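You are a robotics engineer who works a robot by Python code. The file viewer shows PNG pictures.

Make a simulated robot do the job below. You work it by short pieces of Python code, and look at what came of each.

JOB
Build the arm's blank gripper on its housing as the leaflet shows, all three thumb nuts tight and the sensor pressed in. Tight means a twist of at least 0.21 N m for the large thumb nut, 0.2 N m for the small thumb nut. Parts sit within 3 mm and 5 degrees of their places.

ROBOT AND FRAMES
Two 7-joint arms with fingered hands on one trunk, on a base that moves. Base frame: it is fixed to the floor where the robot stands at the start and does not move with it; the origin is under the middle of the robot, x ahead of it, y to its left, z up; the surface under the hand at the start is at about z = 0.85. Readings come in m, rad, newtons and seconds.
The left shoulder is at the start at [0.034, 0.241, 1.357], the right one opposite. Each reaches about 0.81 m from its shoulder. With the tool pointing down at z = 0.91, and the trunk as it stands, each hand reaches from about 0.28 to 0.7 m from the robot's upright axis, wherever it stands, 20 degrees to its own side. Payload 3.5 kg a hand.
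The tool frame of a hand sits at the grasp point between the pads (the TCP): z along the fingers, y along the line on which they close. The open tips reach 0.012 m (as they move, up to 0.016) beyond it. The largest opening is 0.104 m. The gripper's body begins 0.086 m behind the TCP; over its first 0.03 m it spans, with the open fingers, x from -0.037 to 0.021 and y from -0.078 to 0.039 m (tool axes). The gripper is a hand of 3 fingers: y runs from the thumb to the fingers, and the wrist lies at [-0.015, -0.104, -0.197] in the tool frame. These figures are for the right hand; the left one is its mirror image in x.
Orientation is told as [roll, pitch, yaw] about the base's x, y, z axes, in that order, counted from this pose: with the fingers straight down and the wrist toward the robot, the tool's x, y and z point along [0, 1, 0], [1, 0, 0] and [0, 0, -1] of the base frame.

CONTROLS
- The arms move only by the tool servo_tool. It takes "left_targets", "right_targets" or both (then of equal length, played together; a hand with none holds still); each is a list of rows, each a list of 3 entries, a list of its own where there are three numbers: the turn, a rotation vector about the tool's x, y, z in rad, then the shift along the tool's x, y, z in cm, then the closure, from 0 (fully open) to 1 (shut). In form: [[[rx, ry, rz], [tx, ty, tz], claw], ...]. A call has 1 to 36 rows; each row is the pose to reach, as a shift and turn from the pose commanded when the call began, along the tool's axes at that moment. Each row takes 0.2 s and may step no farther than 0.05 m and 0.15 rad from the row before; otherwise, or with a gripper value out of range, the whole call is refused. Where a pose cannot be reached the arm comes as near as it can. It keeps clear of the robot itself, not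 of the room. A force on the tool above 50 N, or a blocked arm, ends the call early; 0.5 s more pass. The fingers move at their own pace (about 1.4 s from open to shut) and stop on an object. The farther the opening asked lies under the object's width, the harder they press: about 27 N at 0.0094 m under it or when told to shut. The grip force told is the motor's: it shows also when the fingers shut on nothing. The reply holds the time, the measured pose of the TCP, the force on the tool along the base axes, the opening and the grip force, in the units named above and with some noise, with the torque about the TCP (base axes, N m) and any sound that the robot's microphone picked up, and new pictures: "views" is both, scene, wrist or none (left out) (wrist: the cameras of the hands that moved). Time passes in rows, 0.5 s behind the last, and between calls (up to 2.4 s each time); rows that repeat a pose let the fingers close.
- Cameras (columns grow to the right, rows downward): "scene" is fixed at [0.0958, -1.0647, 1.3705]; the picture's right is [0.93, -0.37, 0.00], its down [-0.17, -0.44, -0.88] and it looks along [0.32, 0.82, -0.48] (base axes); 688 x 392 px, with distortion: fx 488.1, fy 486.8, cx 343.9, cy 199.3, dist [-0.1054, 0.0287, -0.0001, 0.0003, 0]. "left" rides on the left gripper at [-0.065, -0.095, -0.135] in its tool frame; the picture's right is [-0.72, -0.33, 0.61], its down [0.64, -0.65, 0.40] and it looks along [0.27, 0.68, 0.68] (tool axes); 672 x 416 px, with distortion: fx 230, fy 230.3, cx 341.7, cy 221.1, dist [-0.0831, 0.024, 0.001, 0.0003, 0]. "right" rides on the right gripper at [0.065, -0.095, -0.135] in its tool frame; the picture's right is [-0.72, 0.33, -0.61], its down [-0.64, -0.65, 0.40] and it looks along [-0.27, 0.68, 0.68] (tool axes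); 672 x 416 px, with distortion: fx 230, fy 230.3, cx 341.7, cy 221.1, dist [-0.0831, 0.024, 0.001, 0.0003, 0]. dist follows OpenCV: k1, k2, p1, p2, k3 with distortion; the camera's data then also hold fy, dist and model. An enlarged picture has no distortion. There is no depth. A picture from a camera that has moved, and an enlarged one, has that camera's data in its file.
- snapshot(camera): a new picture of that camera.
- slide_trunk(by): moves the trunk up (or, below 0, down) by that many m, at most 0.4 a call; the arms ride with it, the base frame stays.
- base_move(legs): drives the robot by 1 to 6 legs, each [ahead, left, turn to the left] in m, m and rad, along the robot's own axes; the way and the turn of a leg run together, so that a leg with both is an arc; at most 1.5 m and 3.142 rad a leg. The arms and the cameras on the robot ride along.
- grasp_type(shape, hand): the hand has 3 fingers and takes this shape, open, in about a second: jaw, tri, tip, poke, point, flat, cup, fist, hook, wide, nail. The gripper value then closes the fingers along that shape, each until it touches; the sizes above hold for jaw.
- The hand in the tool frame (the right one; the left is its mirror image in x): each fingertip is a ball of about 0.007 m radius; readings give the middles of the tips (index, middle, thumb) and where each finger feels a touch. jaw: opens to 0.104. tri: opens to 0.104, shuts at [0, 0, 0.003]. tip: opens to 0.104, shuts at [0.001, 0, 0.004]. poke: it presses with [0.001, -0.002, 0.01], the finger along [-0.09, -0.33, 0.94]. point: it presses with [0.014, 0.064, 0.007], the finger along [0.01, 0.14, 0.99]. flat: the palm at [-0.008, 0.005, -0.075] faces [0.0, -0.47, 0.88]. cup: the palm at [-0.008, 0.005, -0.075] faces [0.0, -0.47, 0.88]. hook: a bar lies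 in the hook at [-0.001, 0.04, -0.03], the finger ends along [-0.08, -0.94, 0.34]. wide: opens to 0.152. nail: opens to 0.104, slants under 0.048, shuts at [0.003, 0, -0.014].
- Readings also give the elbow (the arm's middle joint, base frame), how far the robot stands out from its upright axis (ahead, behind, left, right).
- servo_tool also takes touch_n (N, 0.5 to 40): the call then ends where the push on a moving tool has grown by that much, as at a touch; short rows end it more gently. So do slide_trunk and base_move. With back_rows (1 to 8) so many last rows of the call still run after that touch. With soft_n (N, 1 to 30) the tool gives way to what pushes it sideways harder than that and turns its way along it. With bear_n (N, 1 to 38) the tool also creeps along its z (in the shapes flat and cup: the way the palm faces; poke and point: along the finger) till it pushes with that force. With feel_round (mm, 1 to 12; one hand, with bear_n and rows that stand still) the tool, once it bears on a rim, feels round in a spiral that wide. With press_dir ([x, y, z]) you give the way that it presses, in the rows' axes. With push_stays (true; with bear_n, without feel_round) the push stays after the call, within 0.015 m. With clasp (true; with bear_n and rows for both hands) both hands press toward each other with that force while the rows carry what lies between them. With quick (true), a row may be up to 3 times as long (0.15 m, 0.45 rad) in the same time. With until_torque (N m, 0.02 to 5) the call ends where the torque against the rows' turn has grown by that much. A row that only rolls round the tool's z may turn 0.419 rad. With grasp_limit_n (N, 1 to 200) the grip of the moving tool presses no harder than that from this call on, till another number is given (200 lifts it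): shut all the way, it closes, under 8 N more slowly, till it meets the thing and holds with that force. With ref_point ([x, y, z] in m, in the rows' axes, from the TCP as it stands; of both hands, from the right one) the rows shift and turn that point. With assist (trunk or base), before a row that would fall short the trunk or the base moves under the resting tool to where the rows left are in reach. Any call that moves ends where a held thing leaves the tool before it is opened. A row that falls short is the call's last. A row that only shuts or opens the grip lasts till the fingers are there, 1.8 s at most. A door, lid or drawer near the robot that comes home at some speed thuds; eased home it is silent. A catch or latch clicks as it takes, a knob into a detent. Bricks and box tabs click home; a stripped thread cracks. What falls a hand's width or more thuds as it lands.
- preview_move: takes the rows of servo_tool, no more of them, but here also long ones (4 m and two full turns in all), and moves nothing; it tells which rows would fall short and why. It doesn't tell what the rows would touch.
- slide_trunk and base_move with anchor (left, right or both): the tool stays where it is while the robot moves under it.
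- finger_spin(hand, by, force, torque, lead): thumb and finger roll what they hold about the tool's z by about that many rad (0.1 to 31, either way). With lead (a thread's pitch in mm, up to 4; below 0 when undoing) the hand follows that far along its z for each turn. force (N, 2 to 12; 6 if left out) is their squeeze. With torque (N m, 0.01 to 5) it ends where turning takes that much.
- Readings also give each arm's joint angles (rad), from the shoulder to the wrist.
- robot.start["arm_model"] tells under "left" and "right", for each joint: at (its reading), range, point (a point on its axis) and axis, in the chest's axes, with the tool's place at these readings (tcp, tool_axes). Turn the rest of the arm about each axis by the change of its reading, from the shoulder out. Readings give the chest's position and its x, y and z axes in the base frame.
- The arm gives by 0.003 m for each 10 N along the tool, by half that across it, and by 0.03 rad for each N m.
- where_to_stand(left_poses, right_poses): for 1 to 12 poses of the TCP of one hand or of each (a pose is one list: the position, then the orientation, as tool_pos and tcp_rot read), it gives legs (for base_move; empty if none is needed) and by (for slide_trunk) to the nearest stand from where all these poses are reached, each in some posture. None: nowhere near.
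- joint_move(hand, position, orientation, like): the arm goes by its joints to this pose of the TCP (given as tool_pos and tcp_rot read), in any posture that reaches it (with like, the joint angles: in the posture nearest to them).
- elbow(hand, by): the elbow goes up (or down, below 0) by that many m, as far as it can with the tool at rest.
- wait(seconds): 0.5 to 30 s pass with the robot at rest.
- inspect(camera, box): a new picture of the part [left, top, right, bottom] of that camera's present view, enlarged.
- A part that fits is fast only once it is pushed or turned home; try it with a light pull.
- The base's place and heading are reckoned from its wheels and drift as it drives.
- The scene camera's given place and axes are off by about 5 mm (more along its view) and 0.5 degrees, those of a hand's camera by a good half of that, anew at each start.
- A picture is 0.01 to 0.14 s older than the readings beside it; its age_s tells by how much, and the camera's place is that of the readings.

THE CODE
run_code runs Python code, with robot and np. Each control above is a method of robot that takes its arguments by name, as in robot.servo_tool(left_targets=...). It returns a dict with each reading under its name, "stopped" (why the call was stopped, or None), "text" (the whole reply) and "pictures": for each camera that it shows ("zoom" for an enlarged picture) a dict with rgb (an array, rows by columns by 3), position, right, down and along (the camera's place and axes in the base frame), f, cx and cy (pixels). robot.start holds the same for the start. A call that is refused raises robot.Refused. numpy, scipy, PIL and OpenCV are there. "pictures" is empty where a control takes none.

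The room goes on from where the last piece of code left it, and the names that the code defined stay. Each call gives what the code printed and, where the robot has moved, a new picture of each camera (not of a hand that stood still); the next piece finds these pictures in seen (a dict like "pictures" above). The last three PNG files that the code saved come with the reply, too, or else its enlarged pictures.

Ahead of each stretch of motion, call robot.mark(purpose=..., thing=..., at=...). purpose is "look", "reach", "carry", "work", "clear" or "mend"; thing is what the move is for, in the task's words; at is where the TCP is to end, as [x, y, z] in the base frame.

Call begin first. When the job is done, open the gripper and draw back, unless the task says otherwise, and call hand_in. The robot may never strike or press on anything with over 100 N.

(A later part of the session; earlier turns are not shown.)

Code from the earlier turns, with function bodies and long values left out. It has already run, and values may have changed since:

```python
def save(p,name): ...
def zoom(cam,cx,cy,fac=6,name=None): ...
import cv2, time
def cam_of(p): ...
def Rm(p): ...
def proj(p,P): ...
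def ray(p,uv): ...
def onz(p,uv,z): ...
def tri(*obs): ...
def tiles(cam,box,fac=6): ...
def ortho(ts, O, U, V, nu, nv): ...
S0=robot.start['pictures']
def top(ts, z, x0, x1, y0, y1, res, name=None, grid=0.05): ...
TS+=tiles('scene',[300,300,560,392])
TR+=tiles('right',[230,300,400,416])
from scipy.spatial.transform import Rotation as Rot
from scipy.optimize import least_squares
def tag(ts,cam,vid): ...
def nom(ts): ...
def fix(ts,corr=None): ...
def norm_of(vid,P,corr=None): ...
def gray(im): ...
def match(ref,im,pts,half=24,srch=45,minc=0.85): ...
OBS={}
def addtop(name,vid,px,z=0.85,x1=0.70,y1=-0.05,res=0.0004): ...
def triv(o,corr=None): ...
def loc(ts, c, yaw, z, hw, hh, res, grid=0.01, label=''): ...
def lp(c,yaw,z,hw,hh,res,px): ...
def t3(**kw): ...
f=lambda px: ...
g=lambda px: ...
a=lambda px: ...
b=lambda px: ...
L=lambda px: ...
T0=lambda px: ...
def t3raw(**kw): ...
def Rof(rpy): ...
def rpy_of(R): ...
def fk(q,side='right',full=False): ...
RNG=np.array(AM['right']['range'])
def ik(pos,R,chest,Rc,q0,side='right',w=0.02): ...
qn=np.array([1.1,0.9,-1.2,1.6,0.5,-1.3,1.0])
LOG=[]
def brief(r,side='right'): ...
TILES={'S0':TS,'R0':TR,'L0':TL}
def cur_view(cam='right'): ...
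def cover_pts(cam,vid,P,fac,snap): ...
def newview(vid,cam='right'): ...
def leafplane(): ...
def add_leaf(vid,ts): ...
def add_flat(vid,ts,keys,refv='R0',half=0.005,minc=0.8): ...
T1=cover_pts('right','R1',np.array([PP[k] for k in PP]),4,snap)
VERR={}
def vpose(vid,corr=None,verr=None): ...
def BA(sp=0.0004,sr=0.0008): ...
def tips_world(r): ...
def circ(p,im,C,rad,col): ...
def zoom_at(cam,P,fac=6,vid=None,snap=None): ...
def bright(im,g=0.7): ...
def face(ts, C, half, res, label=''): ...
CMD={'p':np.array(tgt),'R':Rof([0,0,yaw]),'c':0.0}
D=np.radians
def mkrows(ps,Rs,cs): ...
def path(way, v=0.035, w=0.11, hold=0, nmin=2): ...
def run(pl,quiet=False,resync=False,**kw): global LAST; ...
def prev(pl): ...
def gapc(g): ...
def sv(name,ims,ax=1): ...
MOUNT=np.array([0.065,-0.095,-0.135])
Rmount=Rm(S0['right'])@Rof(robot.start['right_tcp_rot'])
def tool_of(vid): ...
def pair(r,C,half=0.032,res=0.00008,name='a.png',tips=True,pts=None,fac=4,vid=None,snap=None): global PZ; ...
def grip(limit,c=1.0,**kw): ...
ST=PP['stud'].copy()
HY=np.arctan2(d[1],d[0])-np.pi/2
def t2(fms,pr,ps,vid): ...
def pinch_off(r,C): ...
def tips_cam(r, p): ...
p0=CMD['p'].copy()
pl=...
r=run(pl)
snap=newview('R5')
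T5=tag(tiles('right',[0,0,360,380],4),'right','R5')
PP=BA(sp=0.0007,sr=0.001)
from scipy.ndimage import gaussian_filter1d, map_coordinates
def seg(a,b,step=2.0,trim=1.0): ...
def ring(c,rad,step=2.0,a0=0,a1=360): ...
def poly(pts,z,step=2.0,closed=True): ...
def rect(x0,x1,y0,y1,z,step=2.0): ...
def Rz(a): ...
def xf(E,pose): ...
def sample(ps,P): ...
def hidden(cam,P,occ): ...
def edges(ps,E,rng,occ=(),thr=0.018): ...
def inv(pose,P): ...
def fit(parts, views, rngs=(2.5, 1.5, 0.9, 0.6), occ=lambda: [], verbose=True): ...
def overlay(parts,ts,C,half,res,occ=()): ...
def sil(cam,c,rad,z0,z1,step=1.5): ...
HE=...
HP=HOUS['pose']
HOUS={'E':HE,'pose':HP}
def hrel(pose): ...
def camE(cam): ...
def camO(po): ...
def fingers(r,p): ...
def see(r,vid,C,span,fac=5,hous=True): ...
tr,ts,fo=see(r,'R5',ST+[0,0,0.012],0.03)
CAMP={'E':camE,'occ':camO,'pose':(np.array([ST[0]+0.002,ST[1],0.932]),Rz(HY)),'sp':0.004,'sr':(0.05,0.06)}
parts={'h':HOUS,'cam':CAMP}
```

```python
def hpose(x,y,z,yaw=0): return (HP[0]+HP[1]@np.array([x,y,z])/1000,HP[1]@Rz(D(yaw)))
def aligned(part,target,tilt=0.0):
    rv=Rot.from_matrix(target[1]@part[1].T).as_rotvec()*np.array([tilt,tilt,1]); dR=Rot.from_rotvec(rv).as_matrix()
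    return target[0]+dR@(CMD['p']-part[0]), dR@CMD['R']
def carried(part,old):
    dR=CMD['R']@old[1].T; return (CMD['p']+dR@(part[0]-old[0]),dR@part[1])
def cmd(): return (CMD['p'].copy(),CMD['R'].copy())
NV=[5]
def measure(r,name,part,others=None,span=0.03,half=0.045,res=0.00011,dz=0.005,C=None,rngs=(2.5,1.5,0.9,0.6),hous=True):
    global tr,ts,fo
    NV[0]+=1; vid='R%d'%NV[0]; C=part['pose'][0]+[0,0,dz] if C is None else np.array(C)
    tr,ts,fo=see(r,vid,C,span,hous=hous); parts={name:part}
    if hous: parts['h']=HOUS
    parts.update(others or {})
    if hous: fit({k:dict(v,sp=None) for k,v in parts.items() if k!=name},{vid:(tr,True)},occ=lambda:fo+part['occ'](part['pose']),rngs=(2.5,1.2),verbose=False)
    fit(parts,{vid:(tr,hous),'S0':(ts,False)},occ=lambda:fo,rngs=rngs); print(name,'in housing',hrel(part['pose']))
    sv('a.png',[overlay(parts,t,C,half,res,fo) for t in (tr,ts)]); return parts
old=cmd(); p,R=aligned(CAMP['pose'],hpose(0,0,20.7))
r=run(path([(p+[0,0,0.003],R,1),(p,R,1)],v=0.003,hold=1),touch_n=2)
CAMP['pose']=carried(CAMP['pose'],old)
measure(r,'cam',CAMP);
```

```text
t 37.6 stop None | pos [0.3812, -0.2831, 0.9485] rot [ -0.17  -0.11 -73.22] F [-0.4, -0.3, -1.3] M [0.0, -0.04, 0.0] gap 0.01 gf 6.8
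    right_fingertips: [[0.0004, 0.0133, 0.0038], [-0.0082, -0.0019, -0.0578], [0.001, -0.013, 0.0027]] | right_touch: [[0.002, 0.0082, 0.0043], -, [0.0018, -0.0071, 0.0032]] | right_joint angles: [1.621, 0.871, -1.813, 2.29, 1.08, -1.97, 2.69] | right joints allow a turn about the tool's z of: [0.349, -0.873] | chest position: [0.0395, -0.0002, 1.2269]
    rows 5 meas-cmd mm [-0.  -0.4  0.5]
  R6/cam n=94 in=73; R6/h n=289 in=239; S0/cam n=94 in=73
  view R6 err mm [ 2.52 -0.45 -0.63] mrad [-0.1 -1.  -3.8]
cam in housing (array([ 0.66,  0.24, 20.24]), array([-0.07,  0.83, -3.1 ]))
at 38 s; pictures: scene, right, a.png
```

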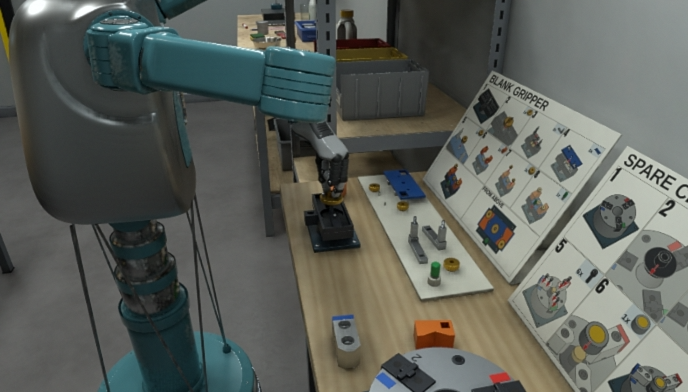

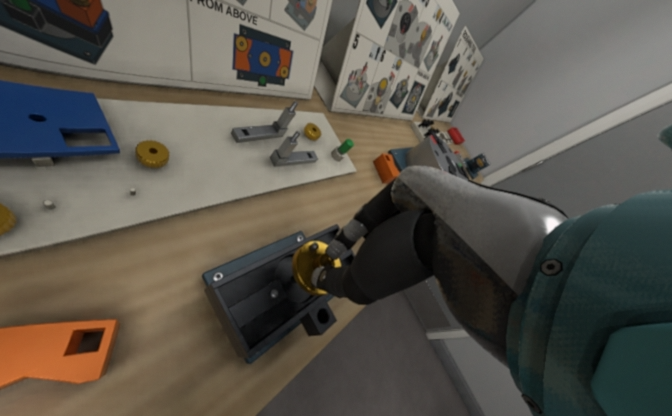

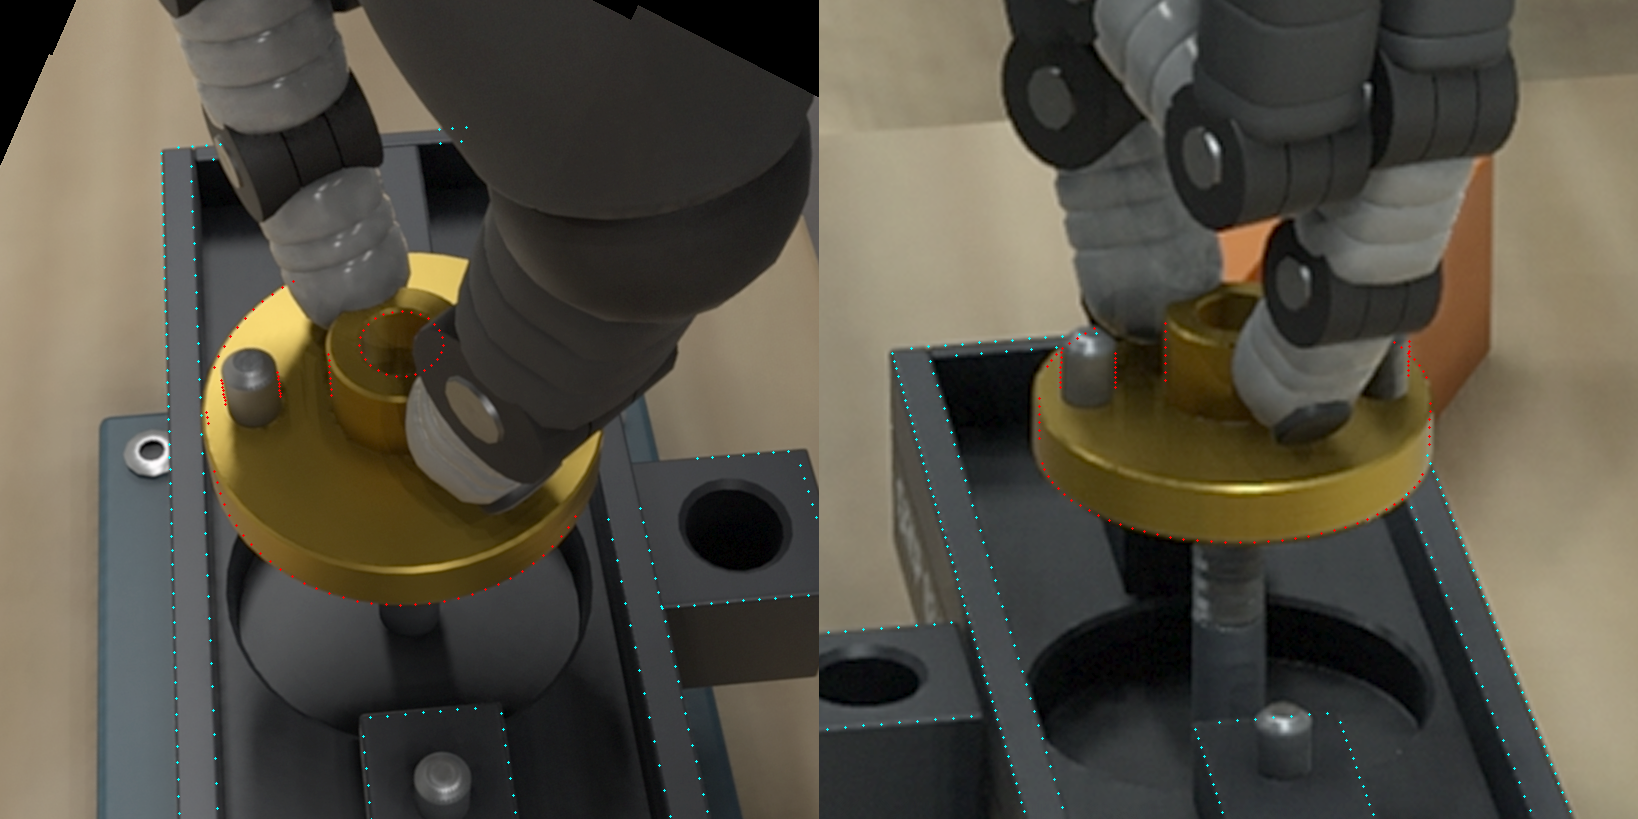

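```python
def camE(cam):
    az=np.degrees(np.arctan2(cam[1],cam[0]))
    return np.vstack([ring((0,0,7.6),21.4,1.5,az+100,az+260),ring((0,0,0.2),21.4,1.5,az-80,az+80),sil(cam,np.zeros(2),21.5,0.5,7.5,1),sil(cam,np.zeros(2),7.7,8,17,1),ring((0,0,17.4),4.35,1),ring((0,0,7.7),7.7,1,az-70,az+70)]
      +[sil(cam,np.array([s*16.2,0]),3,8,13,0.6) for s in(1,-1)]+[ring((s*16.2,0,7.7),3,0.3,az-70,az+70) for s in(1,-1)])
CAMP['E']=camE; CAMP['pose']=(CAMP['pose'][0],CAMP['pose'][1]@Rz(D(2)))
parts={'h':HOUS,'cam':CAMP}
fit(parts,{'R6':(tr,True),'S0':(ts,False)},occ=lambda:fo,rngs=(1.2,0.8,0.5)); print(hrel(CAMP['pose']))
sv('a.png',[overlay(parts,t,CAMP['pose'][0]+[0,0,0.008],0.028,0.00007,fo) for t in (tr,ts)])
```

```text
R6/h n=290 in=254; R6/cam n=117 in=95; S0/cam n=142 in=122
  view R6 err mm [ 2.62 -0.5  -0.57] mrad [ 0.1 -0.8 -4.2]
(array([ 0.57, -0.13, 20.06]), array([-1.19,  1.19, -3.64]))
at 38 s; pictures: a.png
```

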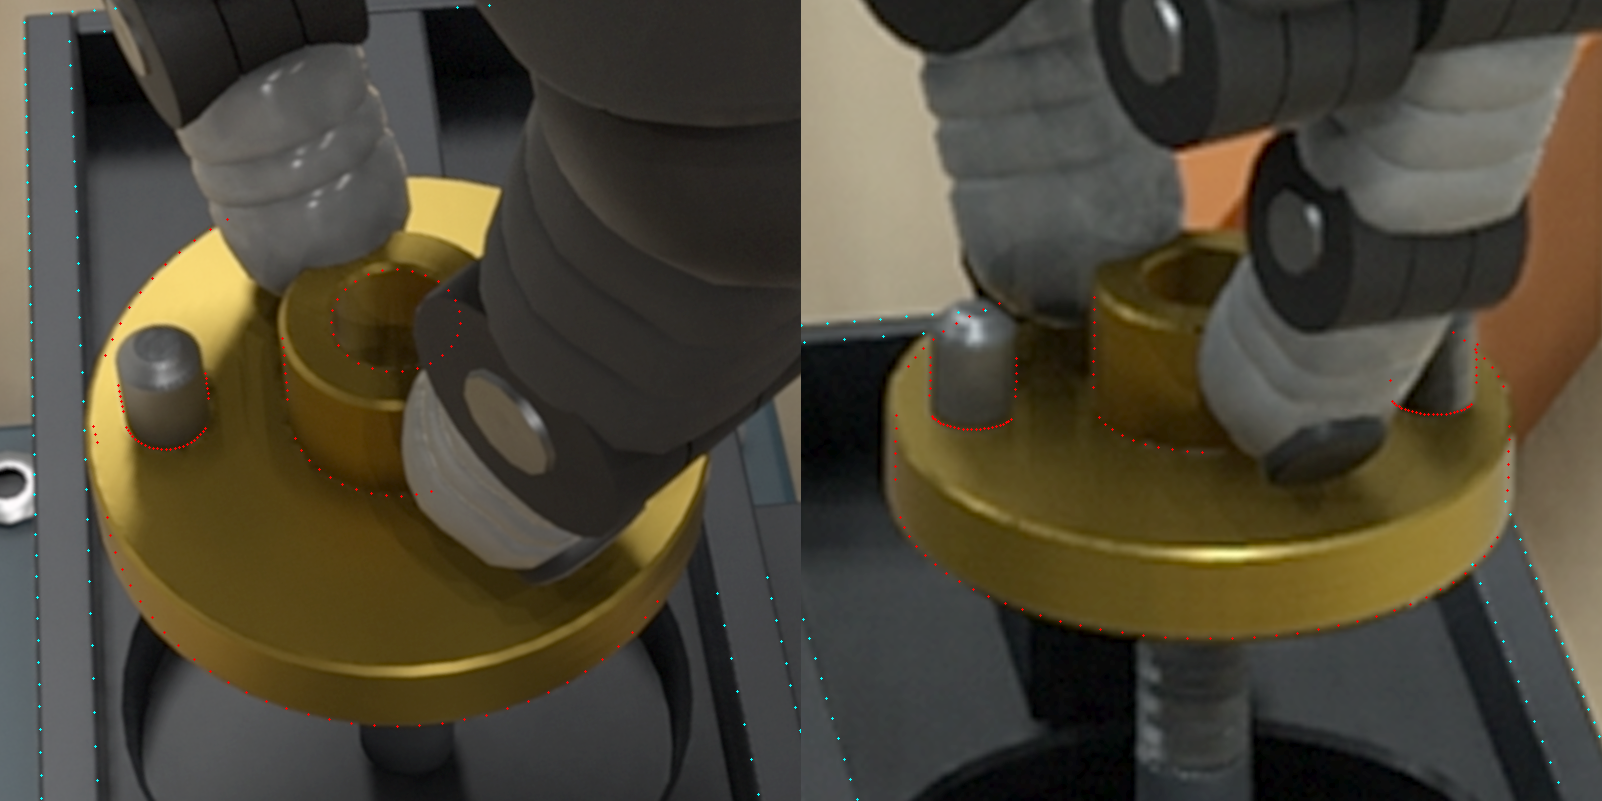

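```python
old=cmd(); p,R=aligned(CAMP['pose'],hpose(0,0,19.6))
r=run(path([(p,R,1),(p+[0,0,-0.003],R,1),(p+[0,0,-0.012],R,1)],v=0.0018),touch_n=3)
CAMP['pose']=carried(CAMP['pose'],old)
measure(r,'cam',CAMP,half=0.032,res=0.00008);
```

```text
t 39.8 stop None | pos [0.3799, -0.2845, 0.9346] rot [-2.300e-01  6.000e-02 -6.973e+01] F [0.1, -0.4, -0.8] M [0.0, 0.0, -0.01] gap 0.01 gf 6.2
    right_fingertips: [[0.0004, 0.0133, 0.0038], [-0.0082, -0.0019, -0.0578], [0.001, -0.013, 0.0027]] | right_touch: [[0.0015, 0.0083, 0.0037], -, [0.0022, -0.0072, 0.0026]] | right_joint angles: [1.634, 0.871, -1.894, 2.295, 1.018, -1.908, 2.665] | right joints allow a turn about the tool's z of: [0.349, -5.411] | chest position: [0.0397, 0.0002, 1.229]
    rows 10 meas-cmd mm [-0.8 -1.9 -1. ]
  R7/cam n=120 in=106; R7/h n=282 in=226; S0/cam n=147 in=116
  view R7 err mm [ 1.17  0.33 -0.42] mrad [-0.   2.6 -2.1]
cam in housing (array([ 0.04, -0.04,  6.8 ]), array([-0.04,  1.17,  0.04]))
at 40 s; pictures: scene, right, a.png
```

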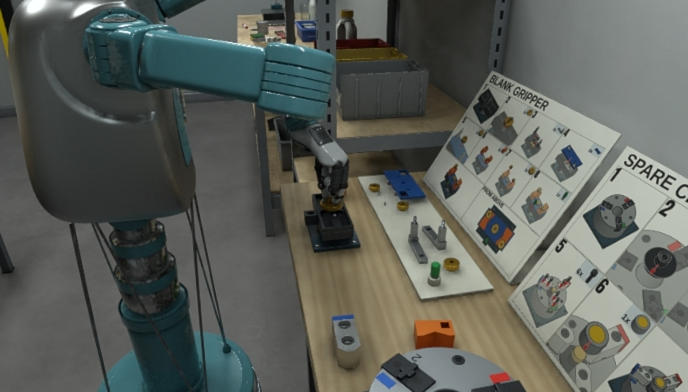

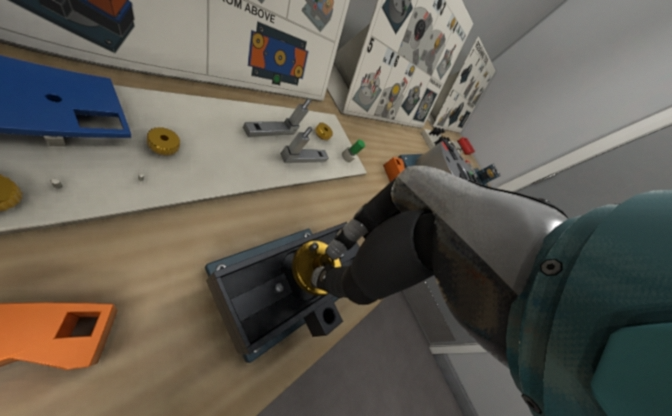

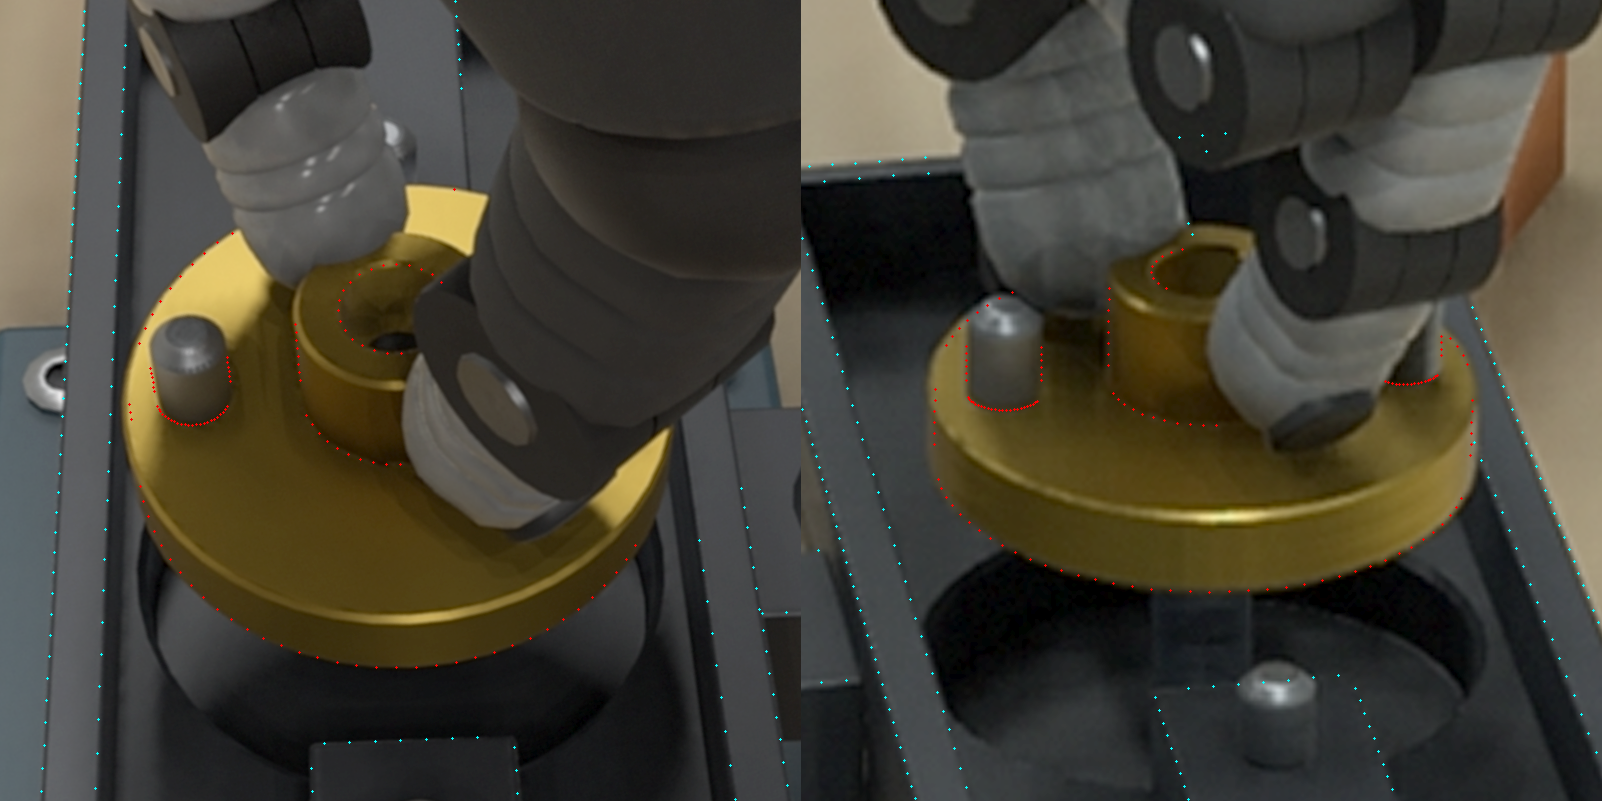

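```python
old=cmd(); p=CMD['p'].copy()
r=run(path([(p+[0,0,-0.018],None,1),(p+[0,0,-0.022],None,1),(p+[0,0,-0.0235],None,1),(p+[0,0,-0.025],None,1)],v=0.003),touch_n=2.5)
CAMP['pose']=(CAMP['pose'][0]+[0,0,r['right_tool_pos'][2]-LOG[-2]['right_tool_pos'][2]],CAMP['pose'][1])
HOUS['occ']=lambda po:[('b',po,(24.6,-70,-25),(28.7,70,-0.3)),('b',po,(-28.7,-70,-25),(-24.6,70,-0.3)),('b',po,(-7.8,23.9,-25),(7.8,70,-0.3)),('b',po,(-7.8,-70,-25),(7.8,-23.9,-0.3)),('b',po,(-28,-70,-25),(28,70,-10.3))]
measure(r,'cam',CAMP,half=0.032,res=0.00008,dz=0.012);
```

```text
t 42.4 stop None | pos [0.3785, -0.2829, 0.9108] rot [-2.300e-01 -6.000e-02 -6.973e+01] F [-0.4, -0.4, -0.7] M [0.0, 0.02, -0.03] gap 0.0117 gf 5.6
    right_fingertips: [[0.0006, 0.0121, 0.0036], [-0.0082, -0.0019, -0.0578], [0.0006, -0.0133, 0.0034]] | right_touch: [[0.0015, 0.0078, 0.0034], -, [0.0007, -0.0081, 0.0028]] | right_joint angles: [1.595, 0.852, -1.944, 2.262, 0.962, -1.862, 2.686] | right joints allow a turn about the tool's z of: [0.349, -1.92] | chest position: [0.0397, 0.0002, 1.2289]
    rows 11 meas-cmd mm [-2.2 -0.3  0.2]
  R8/cam n=83 in=73; R8/h n=258 in=213; S0/cam n=92 in=79
  view R8 err mm [ 1.62  0.35 -0.87] mrad [ 0.6  0.6 -3.3]
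cam in housing (array([ -0.38,   0.43, -16.84]), array([1.59, 0.26, 1.27]))
at 42 s; pictures: scene, right, a.png
```

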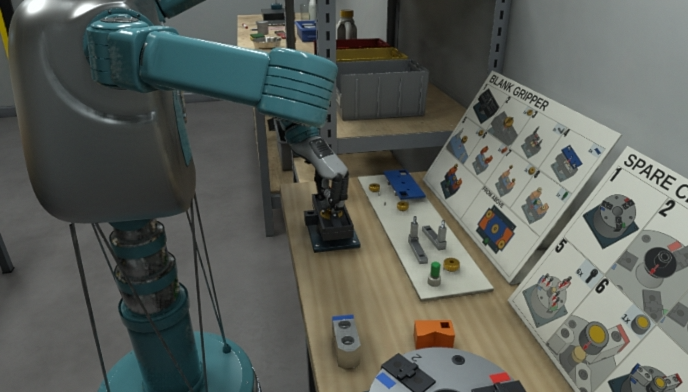

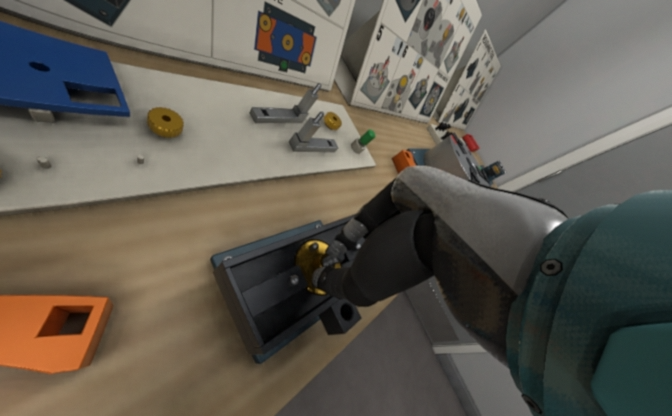

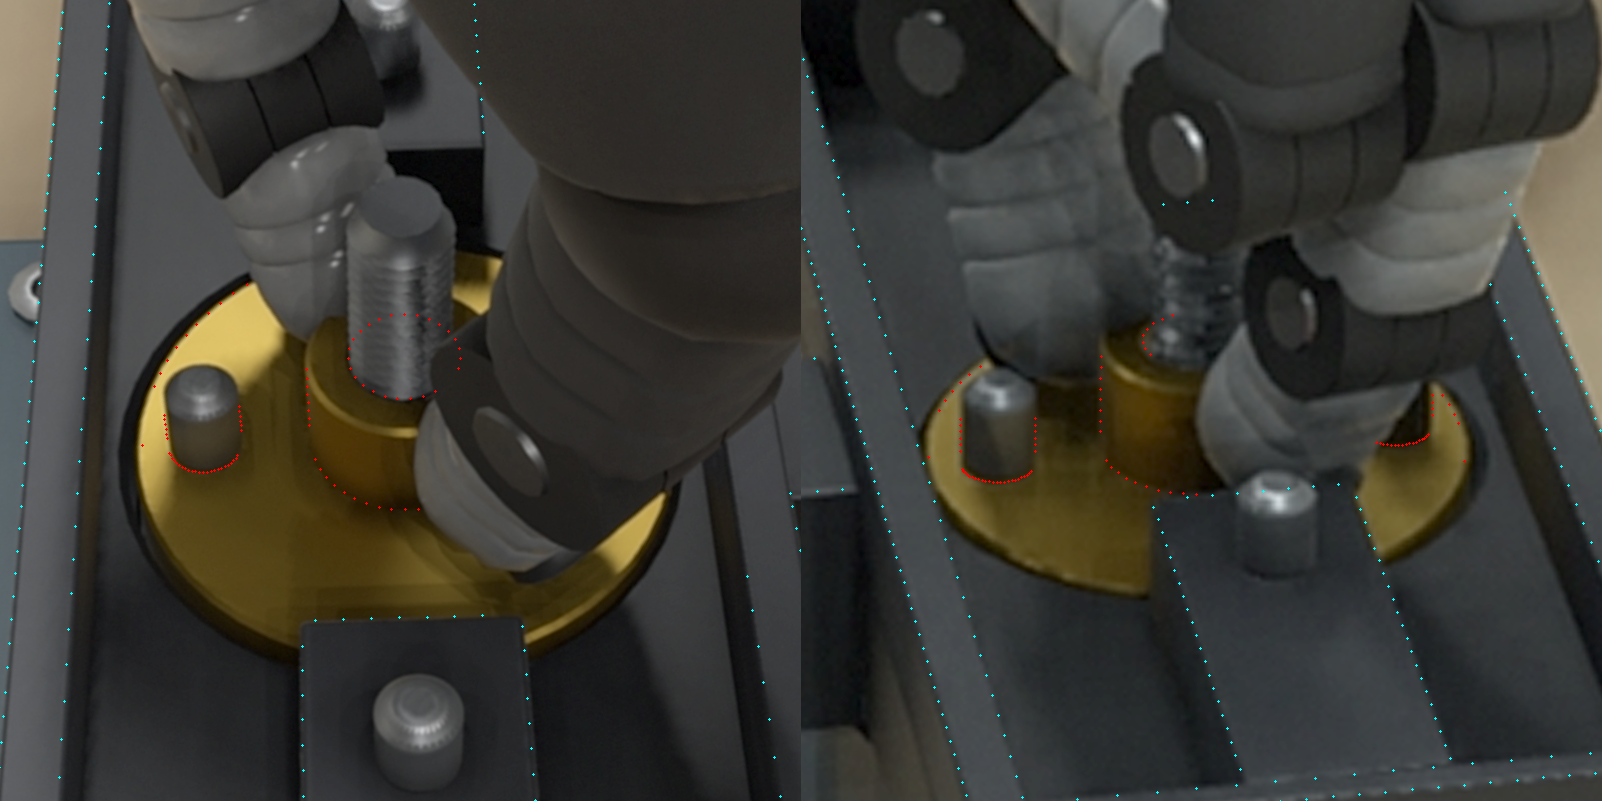

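```python
p=CMD['p'].copy()
r=run(([p+[0,0,-0.0006],p+[0,0,-0.0012]],[CMD['R']]*2,[1,1]),touch_n=3,quiet=True)
robot.mark(purpose='clear',thing='cam disc (leaflet step 2)',at=[float(p[0]),float(p[1]),0.95])
p=CMD['p'].copy()
r=run(([p,p,p,p+[0,0,0.004],p+[0,0,0.014],p+[0,0,0.028],p+[0.003,-0.002,0.04]],[CMD['R']]*7,[gapc(0.016),gapc(0.020),gapc(0.020),gapc(0.020),gapc(0.024),gapc(0.028),gapc(0.028)]))
CAMP['pose']=hpose(0,0,-17.5,0.5)
measure(r,'cam',CAMP,half=0.032,res=0.00008,dz=0.012);
for nm,xy,yw in (('S1',(-16.3,-54.1),-10.3),('S1',(-16.3,-54.1),-100.3),('S2',(16.3,54.1),-10.3),('S2',(16.3,54.1),-100.3)):
    for z in (0.934,0.95,0.97):
        P=hpose(xy[0],xy[1],0)[0]; P[2]=z
        print(nm,yw,z,end=' '); prev(path([(P,D(yw),None)],v=0.04))
```

```text
t 43.0 stop None | pos [0.3799, -0.283, 0.9099] rot [-2.300e-01  6.000e-02 -6.973e+01] F [-0.5, -0.7, -1.3] M [0.0, -0.03, -0.01] gap 0.0117 gf 6.2
    rows 2 meas-cmd mm [-0.8 -0.4  0.5]
t 45.5 stop None | pos [0.3819, -0.2841, 0.9507] rot [-1.700e-01  6.000e-02 -6.973e+01] F [-0.5, -0.2, -0.6] M [-0.03, -0.03, -0.05] gap 0.0281 gf 0.0
    right_fingertips: [[-0.0001, 0.021, 0.0042], [-0.0074, -0.0042, -0.0504], [-0.0007, -0.0224, 0.0037]] | right_joint angles: [1.665, 0.885, -1.871, 2.307, 1.054, -1.925, 2.644] | right joints allow a turn about the tool's z of: [0.349, -5.411] | chest position: [0.0396, 0.0002, 1.2289]
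    rows 7 meas-cmd mm [-1.8  0.5  1.3]
  R9/cam n=145 in=120; R9/h n=316 in=247; S0/cam n=154 in=130
  view R9 err mm [ 0.95 -0.85 -0.84] mrad [-1.5  0.4 -4.2]
cam in housing (array([ -0.41,  -0.42, -17.89]), array([0.42, 0.19, 1.15]))
S1 -10.3 0.934 preview: right hand would fall short: row 8, 9, 10, 11, 12 (row 8: joint 4 at its end (1 is at the shoulder); short by 0.006 m and 0.105 rad; the last pose is in reach with the trunk moved by 0.05 m; with assist the robot looks for a place from which the rows are in reach) | right fingertips at the last pose, as now bent (base frame): [[0.377, -0.337, 0.93], [0.351, -0.34, 0.984], [0.335, -0.329, 0.931]]
S1 -10.3 0.95 preview: right hand would fall short: row 7, 8, 9, 10, 11, 12 (row 7: joint 4 at its end (1 is at the shoulder); short by 0.005 m and 0.087 rad; the last pose is in reach with the trunk moved by 0.05 m; with assist the robot looks for a place from which the rows are in reach) | right fingertips at the last pose, as now bent (base frame): [[0.377, -0.337, 0.946], [0.351, -0.34, 1.0], [0.335, -0.329, 0.947]]
S1 -10.3 0.97 preview: right hand would fall short: row 7, 8, 9, 10, 11, 12 (row 7: joint 4 at its end (1 is at the shoulder); short by 0.008 m and 0.105 rad; the last pose is in reach with the trunk moved by 0.05 m; with assist the robot looks for a place from which the rows are in reach) | right fingertips at the last pose, as now bent (base frame): [[0.377, -0.337, 0.966], [0.352, -0.34, 1.02], [0.335, -0.329, 0.967]]
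S1 -100.3 0.934 preview: every row is in reach | right fingertips at the last pose, as now bent (base frame): [[0.353, -0.354, 0.93], [0.35, -0.327, 0.984], [0.361, -0.311, 0.931]]
S1 -100.3 0.95 preview: every row is in reach | right fingertips at the last pose, as now bent (base frame): [[0.353, -0.354, 0.946], [0.35, -0.327, 1.0], [0.361, -0.311, 0.947]]
S1 -100.3 0.97 preview: every row is in reach | right fingertips at the last pose, as now bent (base frame): [[0.353, -0.354, 0.966], [0.35, -0.327, 1.02], [0.361, -0.311, 0.967]]
S2 -10.3 0.934 preview: every row is in reach | right fingertips at the last pose, as now bent (base frame): [[0.429, -0.236, 0.93], [0.403, -0.24, 0.984], [0.387, -0.228, 0.931]]
S2 -10.3 0.95 preview: every row is in reach | right fingertips at the last pose, as now bent (base frame): [[0.429, -0.236, 0.946], [0.403, -0.24, 1.0], [0.387, -0.228, 0.947]]
S2 -10.3 0.97 preview: every row is in reach | right fingertips at the last pose, as now bent (base frame): [[0.429, -0.236, 0.966], [0.403, -0.24, 1.02], [0.387, -0.228, 0.967]]
S2 -100.3 0.934 preview: right hand would fall short: row 6, 7 (row 6: joint 6, 7 at its end (1 is at the shoulder); short by 0.008 m and 0.07 rad; another posture of the arm reaches the last pose; with assist the robot looks for a place from which the rows are in reach) | right fingertips at the last pose, as now bent (base frame): [[0.405, -0.253, 0.93], [0.401, -0.227, 0.984], [0.412, -0.211, 0.931]]
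S2 -100.3 0.95 preview: every row is in reach | right fingertips at the last pose, as now bent (base frame): [[0.405, -0.253, 0.946], [0.401, -0.227, 1.0], [0.412, -0.211, 0.947]]
S2 -100.3 0.97 preview: every row is in reach | right fingertips at the last pose, as now bent (base frame): [[0.405, -0.253, 0.966], [0.401, -0.227, 1.02], [0.412, -0.211, 0.967]]
at 46 s; pictures: scene, right, a.png
```

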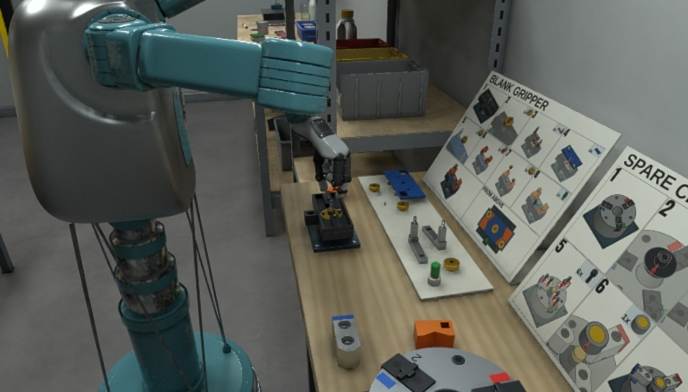

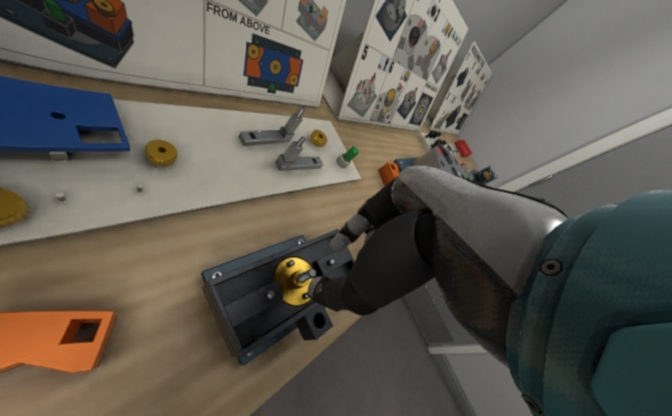

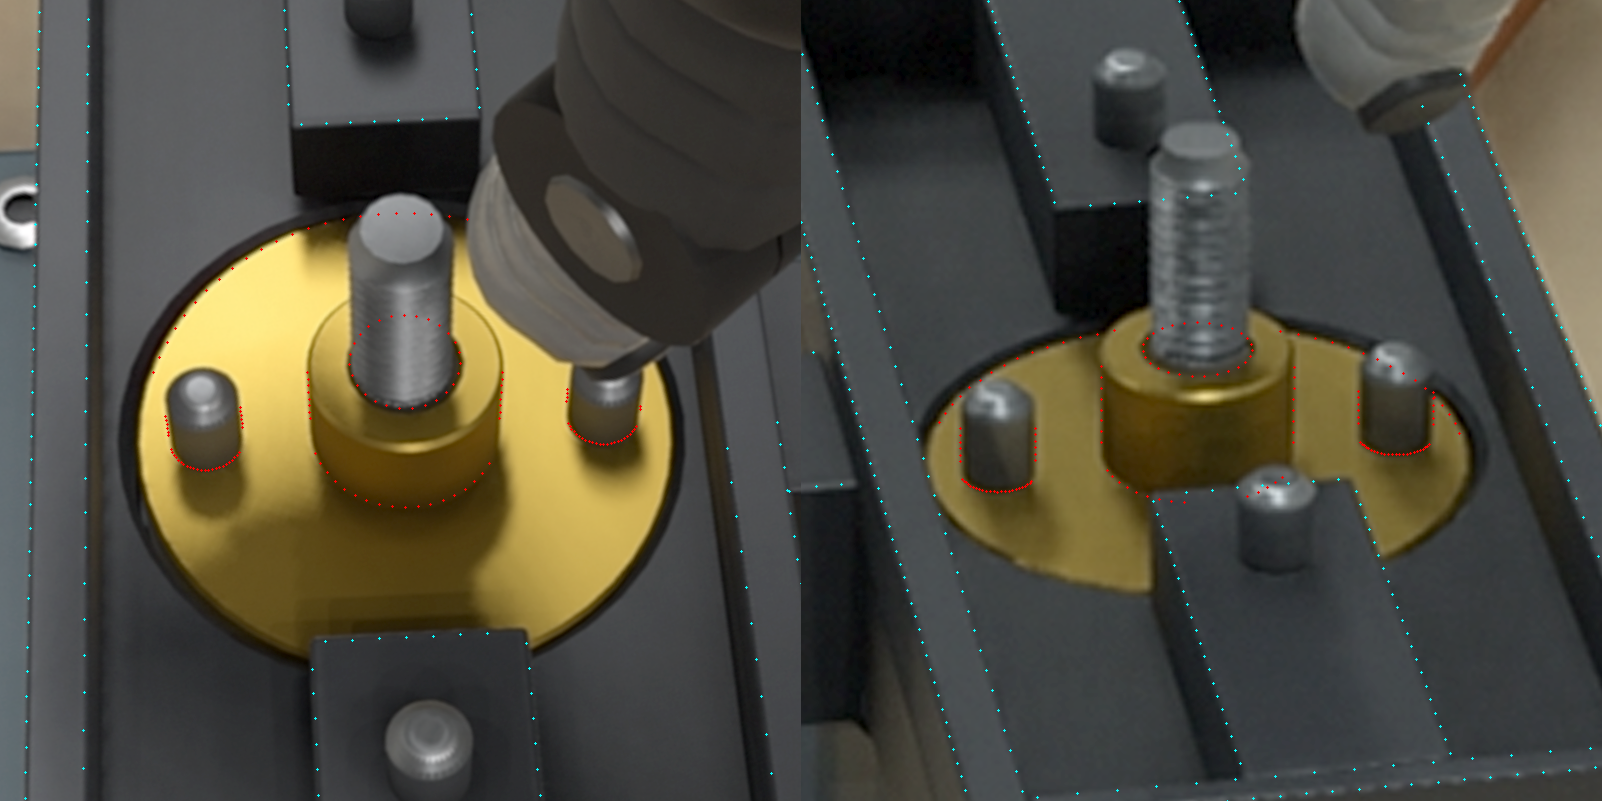

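```python
def chest(dz):
    u=dz/-0.13; return np.array([0.014+u*0.0257,0,1.3585+u*(1.2288-1.3585)]),Rot.from_euler('y',0.0381+u*0.0721).as_matrix()
def H(x,y,z): P=hpose(x,y,0)[0]; P[2]=z; return P
cases=[('S1 pick',(0.552,-0.415,0.893),-95.5),('S1 place',H(-16.3,-54,0.935),-100.3),('S2 pick',(0.511,-0.383,0.893),-102),('S2 place',H(16.3,54,0.935),-100.3),('S2 hover',H(16.3,54,0.965),-100.3),
('cover pick',(0.602,-0.169,0.872),-10),('cover hover',H(0,0,0.975),-10.3),('nutL',(0.535,-0.478,0.868),-20),('jawB',(0.41,-0.63,0.87),-20),('jawB',(0.41,-0.63,0.87),-110),('jawA',(0.45,-0.14,0.87),-40),('jawA',(0.45,-0.14,0.87),50),
('jawR hover',H(0,-54,0.985),-10.3),('jawR hover',H(0,-54,0.985),-100.3),('jawL hover',H(0,54,0.985),-10.3),('jawL hover',H(0,54,0.985),-100.3),('nutR',H(-16.3,-54,0.965),-10),('nutA',(0.536,-0.153,0.866),0),('sens',(0.4856,-0.5036,0.89),-20),('sock',H(-41,0,0.955),-10),('sock',H(-41,0,0.955),-55),('sock',H(-41,0,0.955),30)]
for dz in (-0.13,-0.07,-0.03):
    c_,Rc_=chest(dz); print('dz',dz)
    for nm,pos,y in cases:
        q,e1,e2=ik(pos,Rof([0,0,D(y)]),c_,Rc_,qn); mg=np.minimum(q-RNG[:,0],RNG[:,1]-q); print('  %-12s %6.0f'%(nm,y),q.round(2),'err %.1f'%e1,'margin %.2f j%d'%(mg.min(),mg.argmin()+1))
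for nm,pos,y in cases:
    if nm in('cover pick','nutL','jawB','S1 pick','S2 pick','jawA','nutA'):
        print(nm,y,end=' '); pv=robot.preview_move(right_targets=mkrows(*path([(np.array(pos)+[0,0,0.07],D(y),None),(pos,D(y),None)],v=0.04))); print(pv['text'].split('\n')[0][:250])
```

```text
dz -0.13
  S1 pick         -96 [ 1.53  0.7  -1.79  1.2   1.06 -1.63  2.26] err 0.0 margin 0.38 j6
  S1 place       -100 [ 1.62  0.97 -1.86  2.2   1.26 -1.96  3.  ] err 0.0 margin 0.00 j7
  S2 pick        -102 [ 1.61  0.72 -1.93  1.41  1.2  -1.69  2.53] err 0.0 margin 0.32 j6
  S2 place       -100 [ 1.57  0.61 -1.74  1.88  1.36 -2.01  3.  ] err 6.4 margin 0.00 j7
  S2 hover       -100 [ 1.68  0.61 -1.77  1.9   1.46 -2.01  3.  ] err 7.1 margin 0.00 j7
  cover pick      -10 [ 1.11  0.5  -1.23  1.46  0.5  -1.26  1.15] err 0.0 margin 0.75 j6
  cover hover     -10 [ 0.55  1.16 -0.57  2.51  0.67 -1.6   1.2 ] err 4.2 margin 0.00 j4
  nutL            -20 [ 0.96  1.19 -1.15  1.52  0.81 -0.84  0.92] err 0.0 margin 0.99 j4
  jawB            -20 [ 0.92  1.59 -1.39  1.46  1.35 -0.38  0.44] err 0.0 margin 0.97 j2
  jawB           -110 [ 1.11  1.23 -1.33  1.31  0.89 -1.53  2.1 ] err 0.0 margin 0.48 j6
  jawA            -40 [ 1.51  0.44 -1.94  1.95  0.78 -1.68  2.35] err 0.0 margin 0.33 j6
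  jawA             50 [ 1.04  0.88 -1.33  1.96  0.97 -0.85  0.23] err 0.0 margin 0.55 j4
  jawR hover      -10 [ 0.53  1.57 -0.63  2.51  0.79 -1.22  1.28] err 1.9 margin 0.00 j4
  jawR hover     -100 [ 2.07  0.89 -2.21  2.18  1.48 -1.8   2.97] err 0.0 margin 0.03 j7
  jawL hover      -10 [ 1.24  1.08 -1.29  2.51  0.71 -1.65  1.51] err 1.5 margin 0.00 j4
  jawL hover     -100 [ 2.36  0.19 -2.57  2.    1.98 -1.3   3.  ] err 1.1 margin 0.00 j3
  nutR            -10 [ 0.17  1.61 -0.37  2.51  0.73 -1.13  1.33] err 7.9 margin 0.00 j4
  nutA              0 [ 1.04  0.64 -1.26  1.77  0.48 -1.27  1.14] err 0.0 margin 0.74 j6
  sens            -20 [ 0.96  1.4  -1.22  1.7   0.86 -0.78  0.96] err 0.0 margin 0.81 j4
  sock            -10 [ 0.28  1.   -0.33  2.51  0.63 -1.69  1.04] err 23.8 margin 0.00 j4
  sock            -55 [ 1.84  0.89 -2.1   2.51  0.99 -1.82  2.61] err 4.0 margin 0.00 j4
  sock             30 [ 1.01  1.6  -1.26  2.51  0.93 -0.78  0.6 ] err 0.0 margin 0.00 j4
dz -0.07
  S1 pick         -96 [ 1.25  0.59 -1.53  0.96  0.84 -1.58  2.15] err 0.0 margin 0.43 j6
  S1 place       -100 [ 1.45  0.91 -1.88  2.06  1.12 -1.86  2.98] err 0.0 margin 0.02 j7
  S2 pick        -102 [ 1.34  0.64 -1.74  1.2   1.03 -1.65  2.46] err 0.0 margin 0.36 j6
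  S2 place       -100 [ 1.33  0.56 -1.68  1.77  1.16 -2.    3.  ] err 0.0 margin 0.00 j7
  S2 hover       -100 [ 1.43  0.58 -1.71  1.81  1.25 -2.01  3.  ] err 2.0 margin 0.00 j6
  cover pick      -10 [ 1.01  0.42 -1.24  1.25  0.43 -1.09  1.13] err 0.0 margin 0.82 j2
  cover hover     -10 [ 0.91  1.26 -1.27  2.42  0.48 -1.34  1.44] err 0.0 margin 0.09 j4
  nutL            -20 [ 0.87  1.06 -1.18  1.32  0.75 -0.71  0.92] err 0.0 margin 1.19 j4
  jawB            -20 [ 0.75  1.43 -1.34  1.27  1.35 -0.28  0.42] err 0.0 margin 1.13 j2
  jawB           -110 [ 0.87  1.07 -1.13  1.08  0.76 -1.44  2.06] err 0.0 margin 0.56 j6
  jawA            -40 [ 1.22  0.43 -1.8   1.77  0.56 -1.65  2.21] err 0.0 margin 0.36 j6
  jawA             50 [ 0.97  0.81 -1.42  1.78  0.93 -0.69  0.19] err 0.0 margin 0.74 j4
  jawR hover      -10 [ 0.93  1.48 -1.29  2.42  0.55 -1.13  1.38] err 0.0 margin 0.10 j4
  jawR hover     -100 [ 1.74  0.89 -2.06  2.07  1.3  -1.82  2.96] err 0.0 margin 0.04 j7
  jawL hover      -10 [ 1.12  1.06 -1.44  2.41  0.51 -1.51  1.55] err 0.0 margin 0.10 j4
  jawL hover     -100 [ 1.49  0.6  -1.72  1.88  1.33 -2.01  3.  ] err 7.5 margin 0.00 j7
  nutR            -10 [ 0.87  1.49 -1.34  2.44  0.43 -1.11  1.44] err 0.0 margin 0.08 j4
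  nutA              0 [ 0.92  0.57 -1.28  1.58  0.39 -1.11  1.13] err 0.0 margin 0.90 j6
  sens            -20 [ 0.85  1.27 -1.24  1.53  0.76 -0.67  1.  ] err 0.0 margin 0.98 j4
  sock            -10 [ 0.6   1.27 -1.11  2.51  0.32 -1.38  1.47] err 0.4 margin 0.00 j4
  sock            -55 [ 1.54  0.89 -2.06  2.4   0.74 -1.8   2.58] err 0.0 margin 0.11 j4
  sock             30 [ 0.89  1.49 -1.37  2.38  0.69 -0.69  0.69] err 0.0 margin 0.14 j4
dz -0.03
  S1 pick         -96 [ 1.08  0.44 -1.23  0.71  0.58 -1.51  2.02] err 0.0 margin 0.50 j6
  S1 place       -100 [ 1.22  0.88 -1.75  1.94  0.99 -1.86  2.92] err 0.0 margin 0.08 j7
  S2 pick        -102 [ 1.16  0.56 -1.55  1.01  0.87 -1.62  2.37] err 0.0 margin 0.39 j6
  S2 place       -100 [ 1.33  0.5  -1.83  1.65  1.17 -1.84  3.  ] err 0.0 margin 0.00 j7
  S2 hover       -100 [ 1.37  0.53 -1.79  1.72  1.2  -1.91  3.  ] err 0.0 margin 0.00 j7
  cover pick      -10 [ 0.96  0.34 -1.26  1.06  0.4  -0.96  1.12] err 0.0 margin 0.74 j2
  cover hover     -10 [ 0.8   1.21 -1.29  2.32  0.37 -1.27  1.46] err 0.0 margin 0.20 j4
  nutL            -20 [ 0.82  0.96 -1.19  1.15  0.73 -0.61  0.89] err 0.0 margin 1.11 j4
  jawB            -20 [ 0.58  1.29 -1.18  1.11  1.43 -0.26  0.26] err 0.0 margin 1.07 j4
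  jawB           -110 [ 0.79  0.92 -1.02  0.87  0.66 -1.36  1.99] err 0.0 margin 0.65 j6
  jawA            -40 [ 0.98  0.41 -1.62  1.62  0.37 -1.62  2.07] err 0.0 margin 0.39 j6
  jawA             50 [ 0.93  0.75 -1.48  1.63  0.93 -0.59  0.14] err 0.0 margin 0.88 j4
  jawR hover      -10 [ 0.83  1.41 -1.33  2.32  0.42 -1.08  1.42] err 0.0 margin 0.19 j4
  jawR hover     -100 [ 1.51  0.87 -1.94  1.98  1.17 -1.82  2.93] err 0.0 margin 0.07 j7
  jawL hover      -10 [ 0.92  1.02 -1.37  2.31  0.38 -1.45  1.51] err 0.0 margin 0.20 j4
  jawL hover     -100 [ 1.33  0.57 -1.68  1.81  1.19 -2.01  3.  ] err 3.1 margin 0.00 j6
  nutR            -10 [ 0.77  1.41 -1.36  2.33  0.32 -1.06  1.49] err 0.0 margin 0.18 j4
  nutA              0 [ 0.86  0.5  -1.3   1.42  0.34 -1.    1.13] err 0.0 margin 0.91 j2
  sens            -20 [ 0.78  1.17 -1.24  1.39  0.71 -0.59  1.01] err 0.0 margin 1.13 j4
  sock            -10 [ 0.7   1.23 -1.35  2.4   0.21 -1.29  1.55] err 0.0 margin 0.12 j4
  sock            -55 [ 1.32  0.89 -1.96  2.29  0.61 -1.78  2.52] err 0.0 margin 0.22 j4
  sock             30 [ 0.82  1.4  -1.43  2.27  0.57 -0.63  0.74] err 0.0 margin 0.25 j4
S1 pick -95.5 every row is in reach
S2 pick -102 every row is in reach
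cover pick -10 every row is in reach
nutL -20 every row is in reach
jawB -20 every row is in reach
jawB -110 every row is in reach
jawA -40 every row is in reach
jawA 50 every row is in reach
nutA 0 every row is in reach
at 46 s; pictures: scene
```

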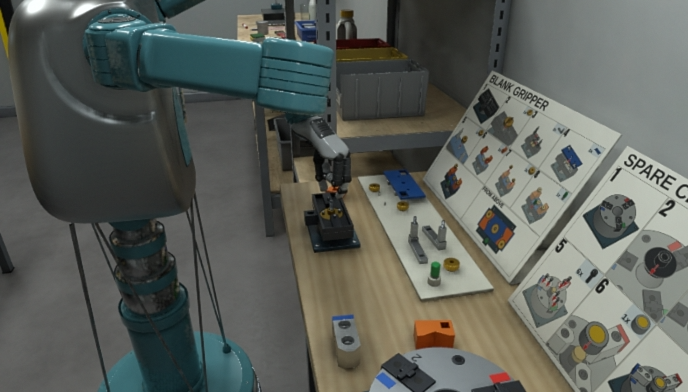

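```python
for vid,rel in (('R5',(2.0,1.3,27.15)),('R6',(0.57,-0.13,20.06)),('R7',(0.04,-0.04,6.8)),('R8',(-0.38,0.43,-16.84))):
    Pt,Rt=tool_of(vid); print(vid,'hub top in tool',(Rt.T@(hpose(rel[0],rel[1],rel[2]+17.4)[0]-Pt)*1000).round(2))
def boxE(cam,x0,x1,y0,y1,z0,z1,step=2.0,bottom=True,rr=0.25):
    c=cam*1000; out=[]; vx={x0:c[0]<x0,x1:c[0]>x1}; vy={y0:c[1]<y0,y1:c[1]>y1}
    for x,s in((x0,1),(x1,-1)):
        if not vx[x]: out.append(seg((x+s*rr,y0,z1-rr),(x+s*rr,y1,z1-rr),step))
        elif bottom: out.append(seg((x+s*rr,y0,z0+rr),(x+s*rr,y1,z0+rr),step))
    for y,s in((y0,1),(y1,-1)):
        if not vy[y]: out.append(seg((x0,y+s*rr,z1-rr),(x1,y+s*rr,z1-rr),step))
        elif bottom: out.append(seg((x0,y+s*rr,z0+rr),(x1,y+s*rr,z0+rr),step))
    for x,sx in((x0,1),(x1,-1)):
        for y,sy in((y0,1),(y1,-1)):
            if vx[x]!=vy[y]: out.append(seg((x+sx*rr,y+sy*rr,z0),(x+sx*rr,y+sy*rr,z1),step))
    return np.vstack(out)
def slideE(cam):
    return np.vstack([boxE(cam,-7.5,7.5,-7.8,67.5,0,9.8,1.5),boxE(cam,-7.5,7.5,-7.8,7.8,9.8,17.2,1.5,False),boxE(cam,-5.6,5.6,-5.6,5.6,17.2,45.5,1.5,False),rect(-5.4,5.4,50.3,57.9,9.8,1.0),sil(cam,np.zeros(2),2.5,46,58.5,1)])
def slideO(po): return [('b',po,(-7.2,-7.5,0.3),(7.2,67.2,9.4)),('b',po,(-7.2,-7.5,0.3),(7.2,7.5,16.8)),('b',po,(-5.3,-5.3,0.3),(5.3,5.3,45.2)),('c',po,(-2.2,-2.2,1),(2.2,2.2,59.5))]
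SL1={'E':slideE,'occ':slideO,'pose':(np.array([0.5512,-0.4154,0.8565]),Rz(D(-5.5))),'sp':0.002,'sr':(0.002,0.03)}
SL2={'E':slideE,'occ':slideO,'pose':(np.array([0.5104,-0.3834,0.8565]),Rz(D(180-12.2))),'sp':0.002,'sr':(0.002,0.03)}
HOUS0=dict(HOUS)
parts={'s1':SL1,'s2':SL2,'h':HOUS0}
fit(parts,{'S0':(TS,False),'R0':(TR,True),'R1':(T1,True)},rngs=(1.8,1.0,0.6))
for s in (SL1,SL2): print(s['pose'][0].round(4),np.degrees(Rot.from_matrix(s['pose'][1]).as_euler('xyz')).round(2))
sv('a.png',[overlay(parts,t,np.array([0.53,-0.395,0.88]),0.06,0.00015) for t in (T1,TS)])
robot.mark(purpose='reach',thing='first slide (leaflet step 3)',at=[0.551,-0.415,0.894])
r=robot.slide_trunk(by=0.09,anchor='both'); brief(r); print(r['left_tool_pos'],r['chest position'],r['right_joint angles'])
```

```text
R5 hub top in tool [1.9  0.93 3.78]
R6 hub top in tool [1.59 1.58 4.6 ]
R7 hub top in tool [1.95 1.14 4.11]
R8 hub top in tool [2.32 0.64 3.37]
  S0/s1 n=216 in=154; S0/s2 n=215 in=145; R0/s1 n=190 in=125; R0/s2 n=209 in=144; R0/h n=436 in=375; R1/s1 n=200 in=100; R1/s2 n=173 in=120; R1/h n=436 in=376
  view R0 err mm [ 0.2   0.02 -0.99] mrad [ 0.9 -1.3 -1.5]
  view R1 err mm [ 0.18 -0.23 -0.13] mrad [-0.1  0.9 -2.6]
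[ 0.5507 -0.4161  0.857 ] [ 0.08  0.29 -4.96]
[ 0.5098 -0.3837  0.8569] [ 1.0000e-02 -1.7000e-01  1.6776e+02]
t 47.5 stop None | pos [0.383, -0.2853, 0.9498] rot [-2.300e-01  6.000e-02 -6.973e+01] F [0.4, 0.8, -0.2] M [0.0, 0.0, 0.03] gap 0.0282 gf 0.1
[0.453, -0.0549, 1.288] [0.0212, 0.0003, 1.3163] [1.468, 0.785, -2.011, 2.091, 0.871, -1.738, 2.667]
at 48 s; pictures: scene, a.png
```

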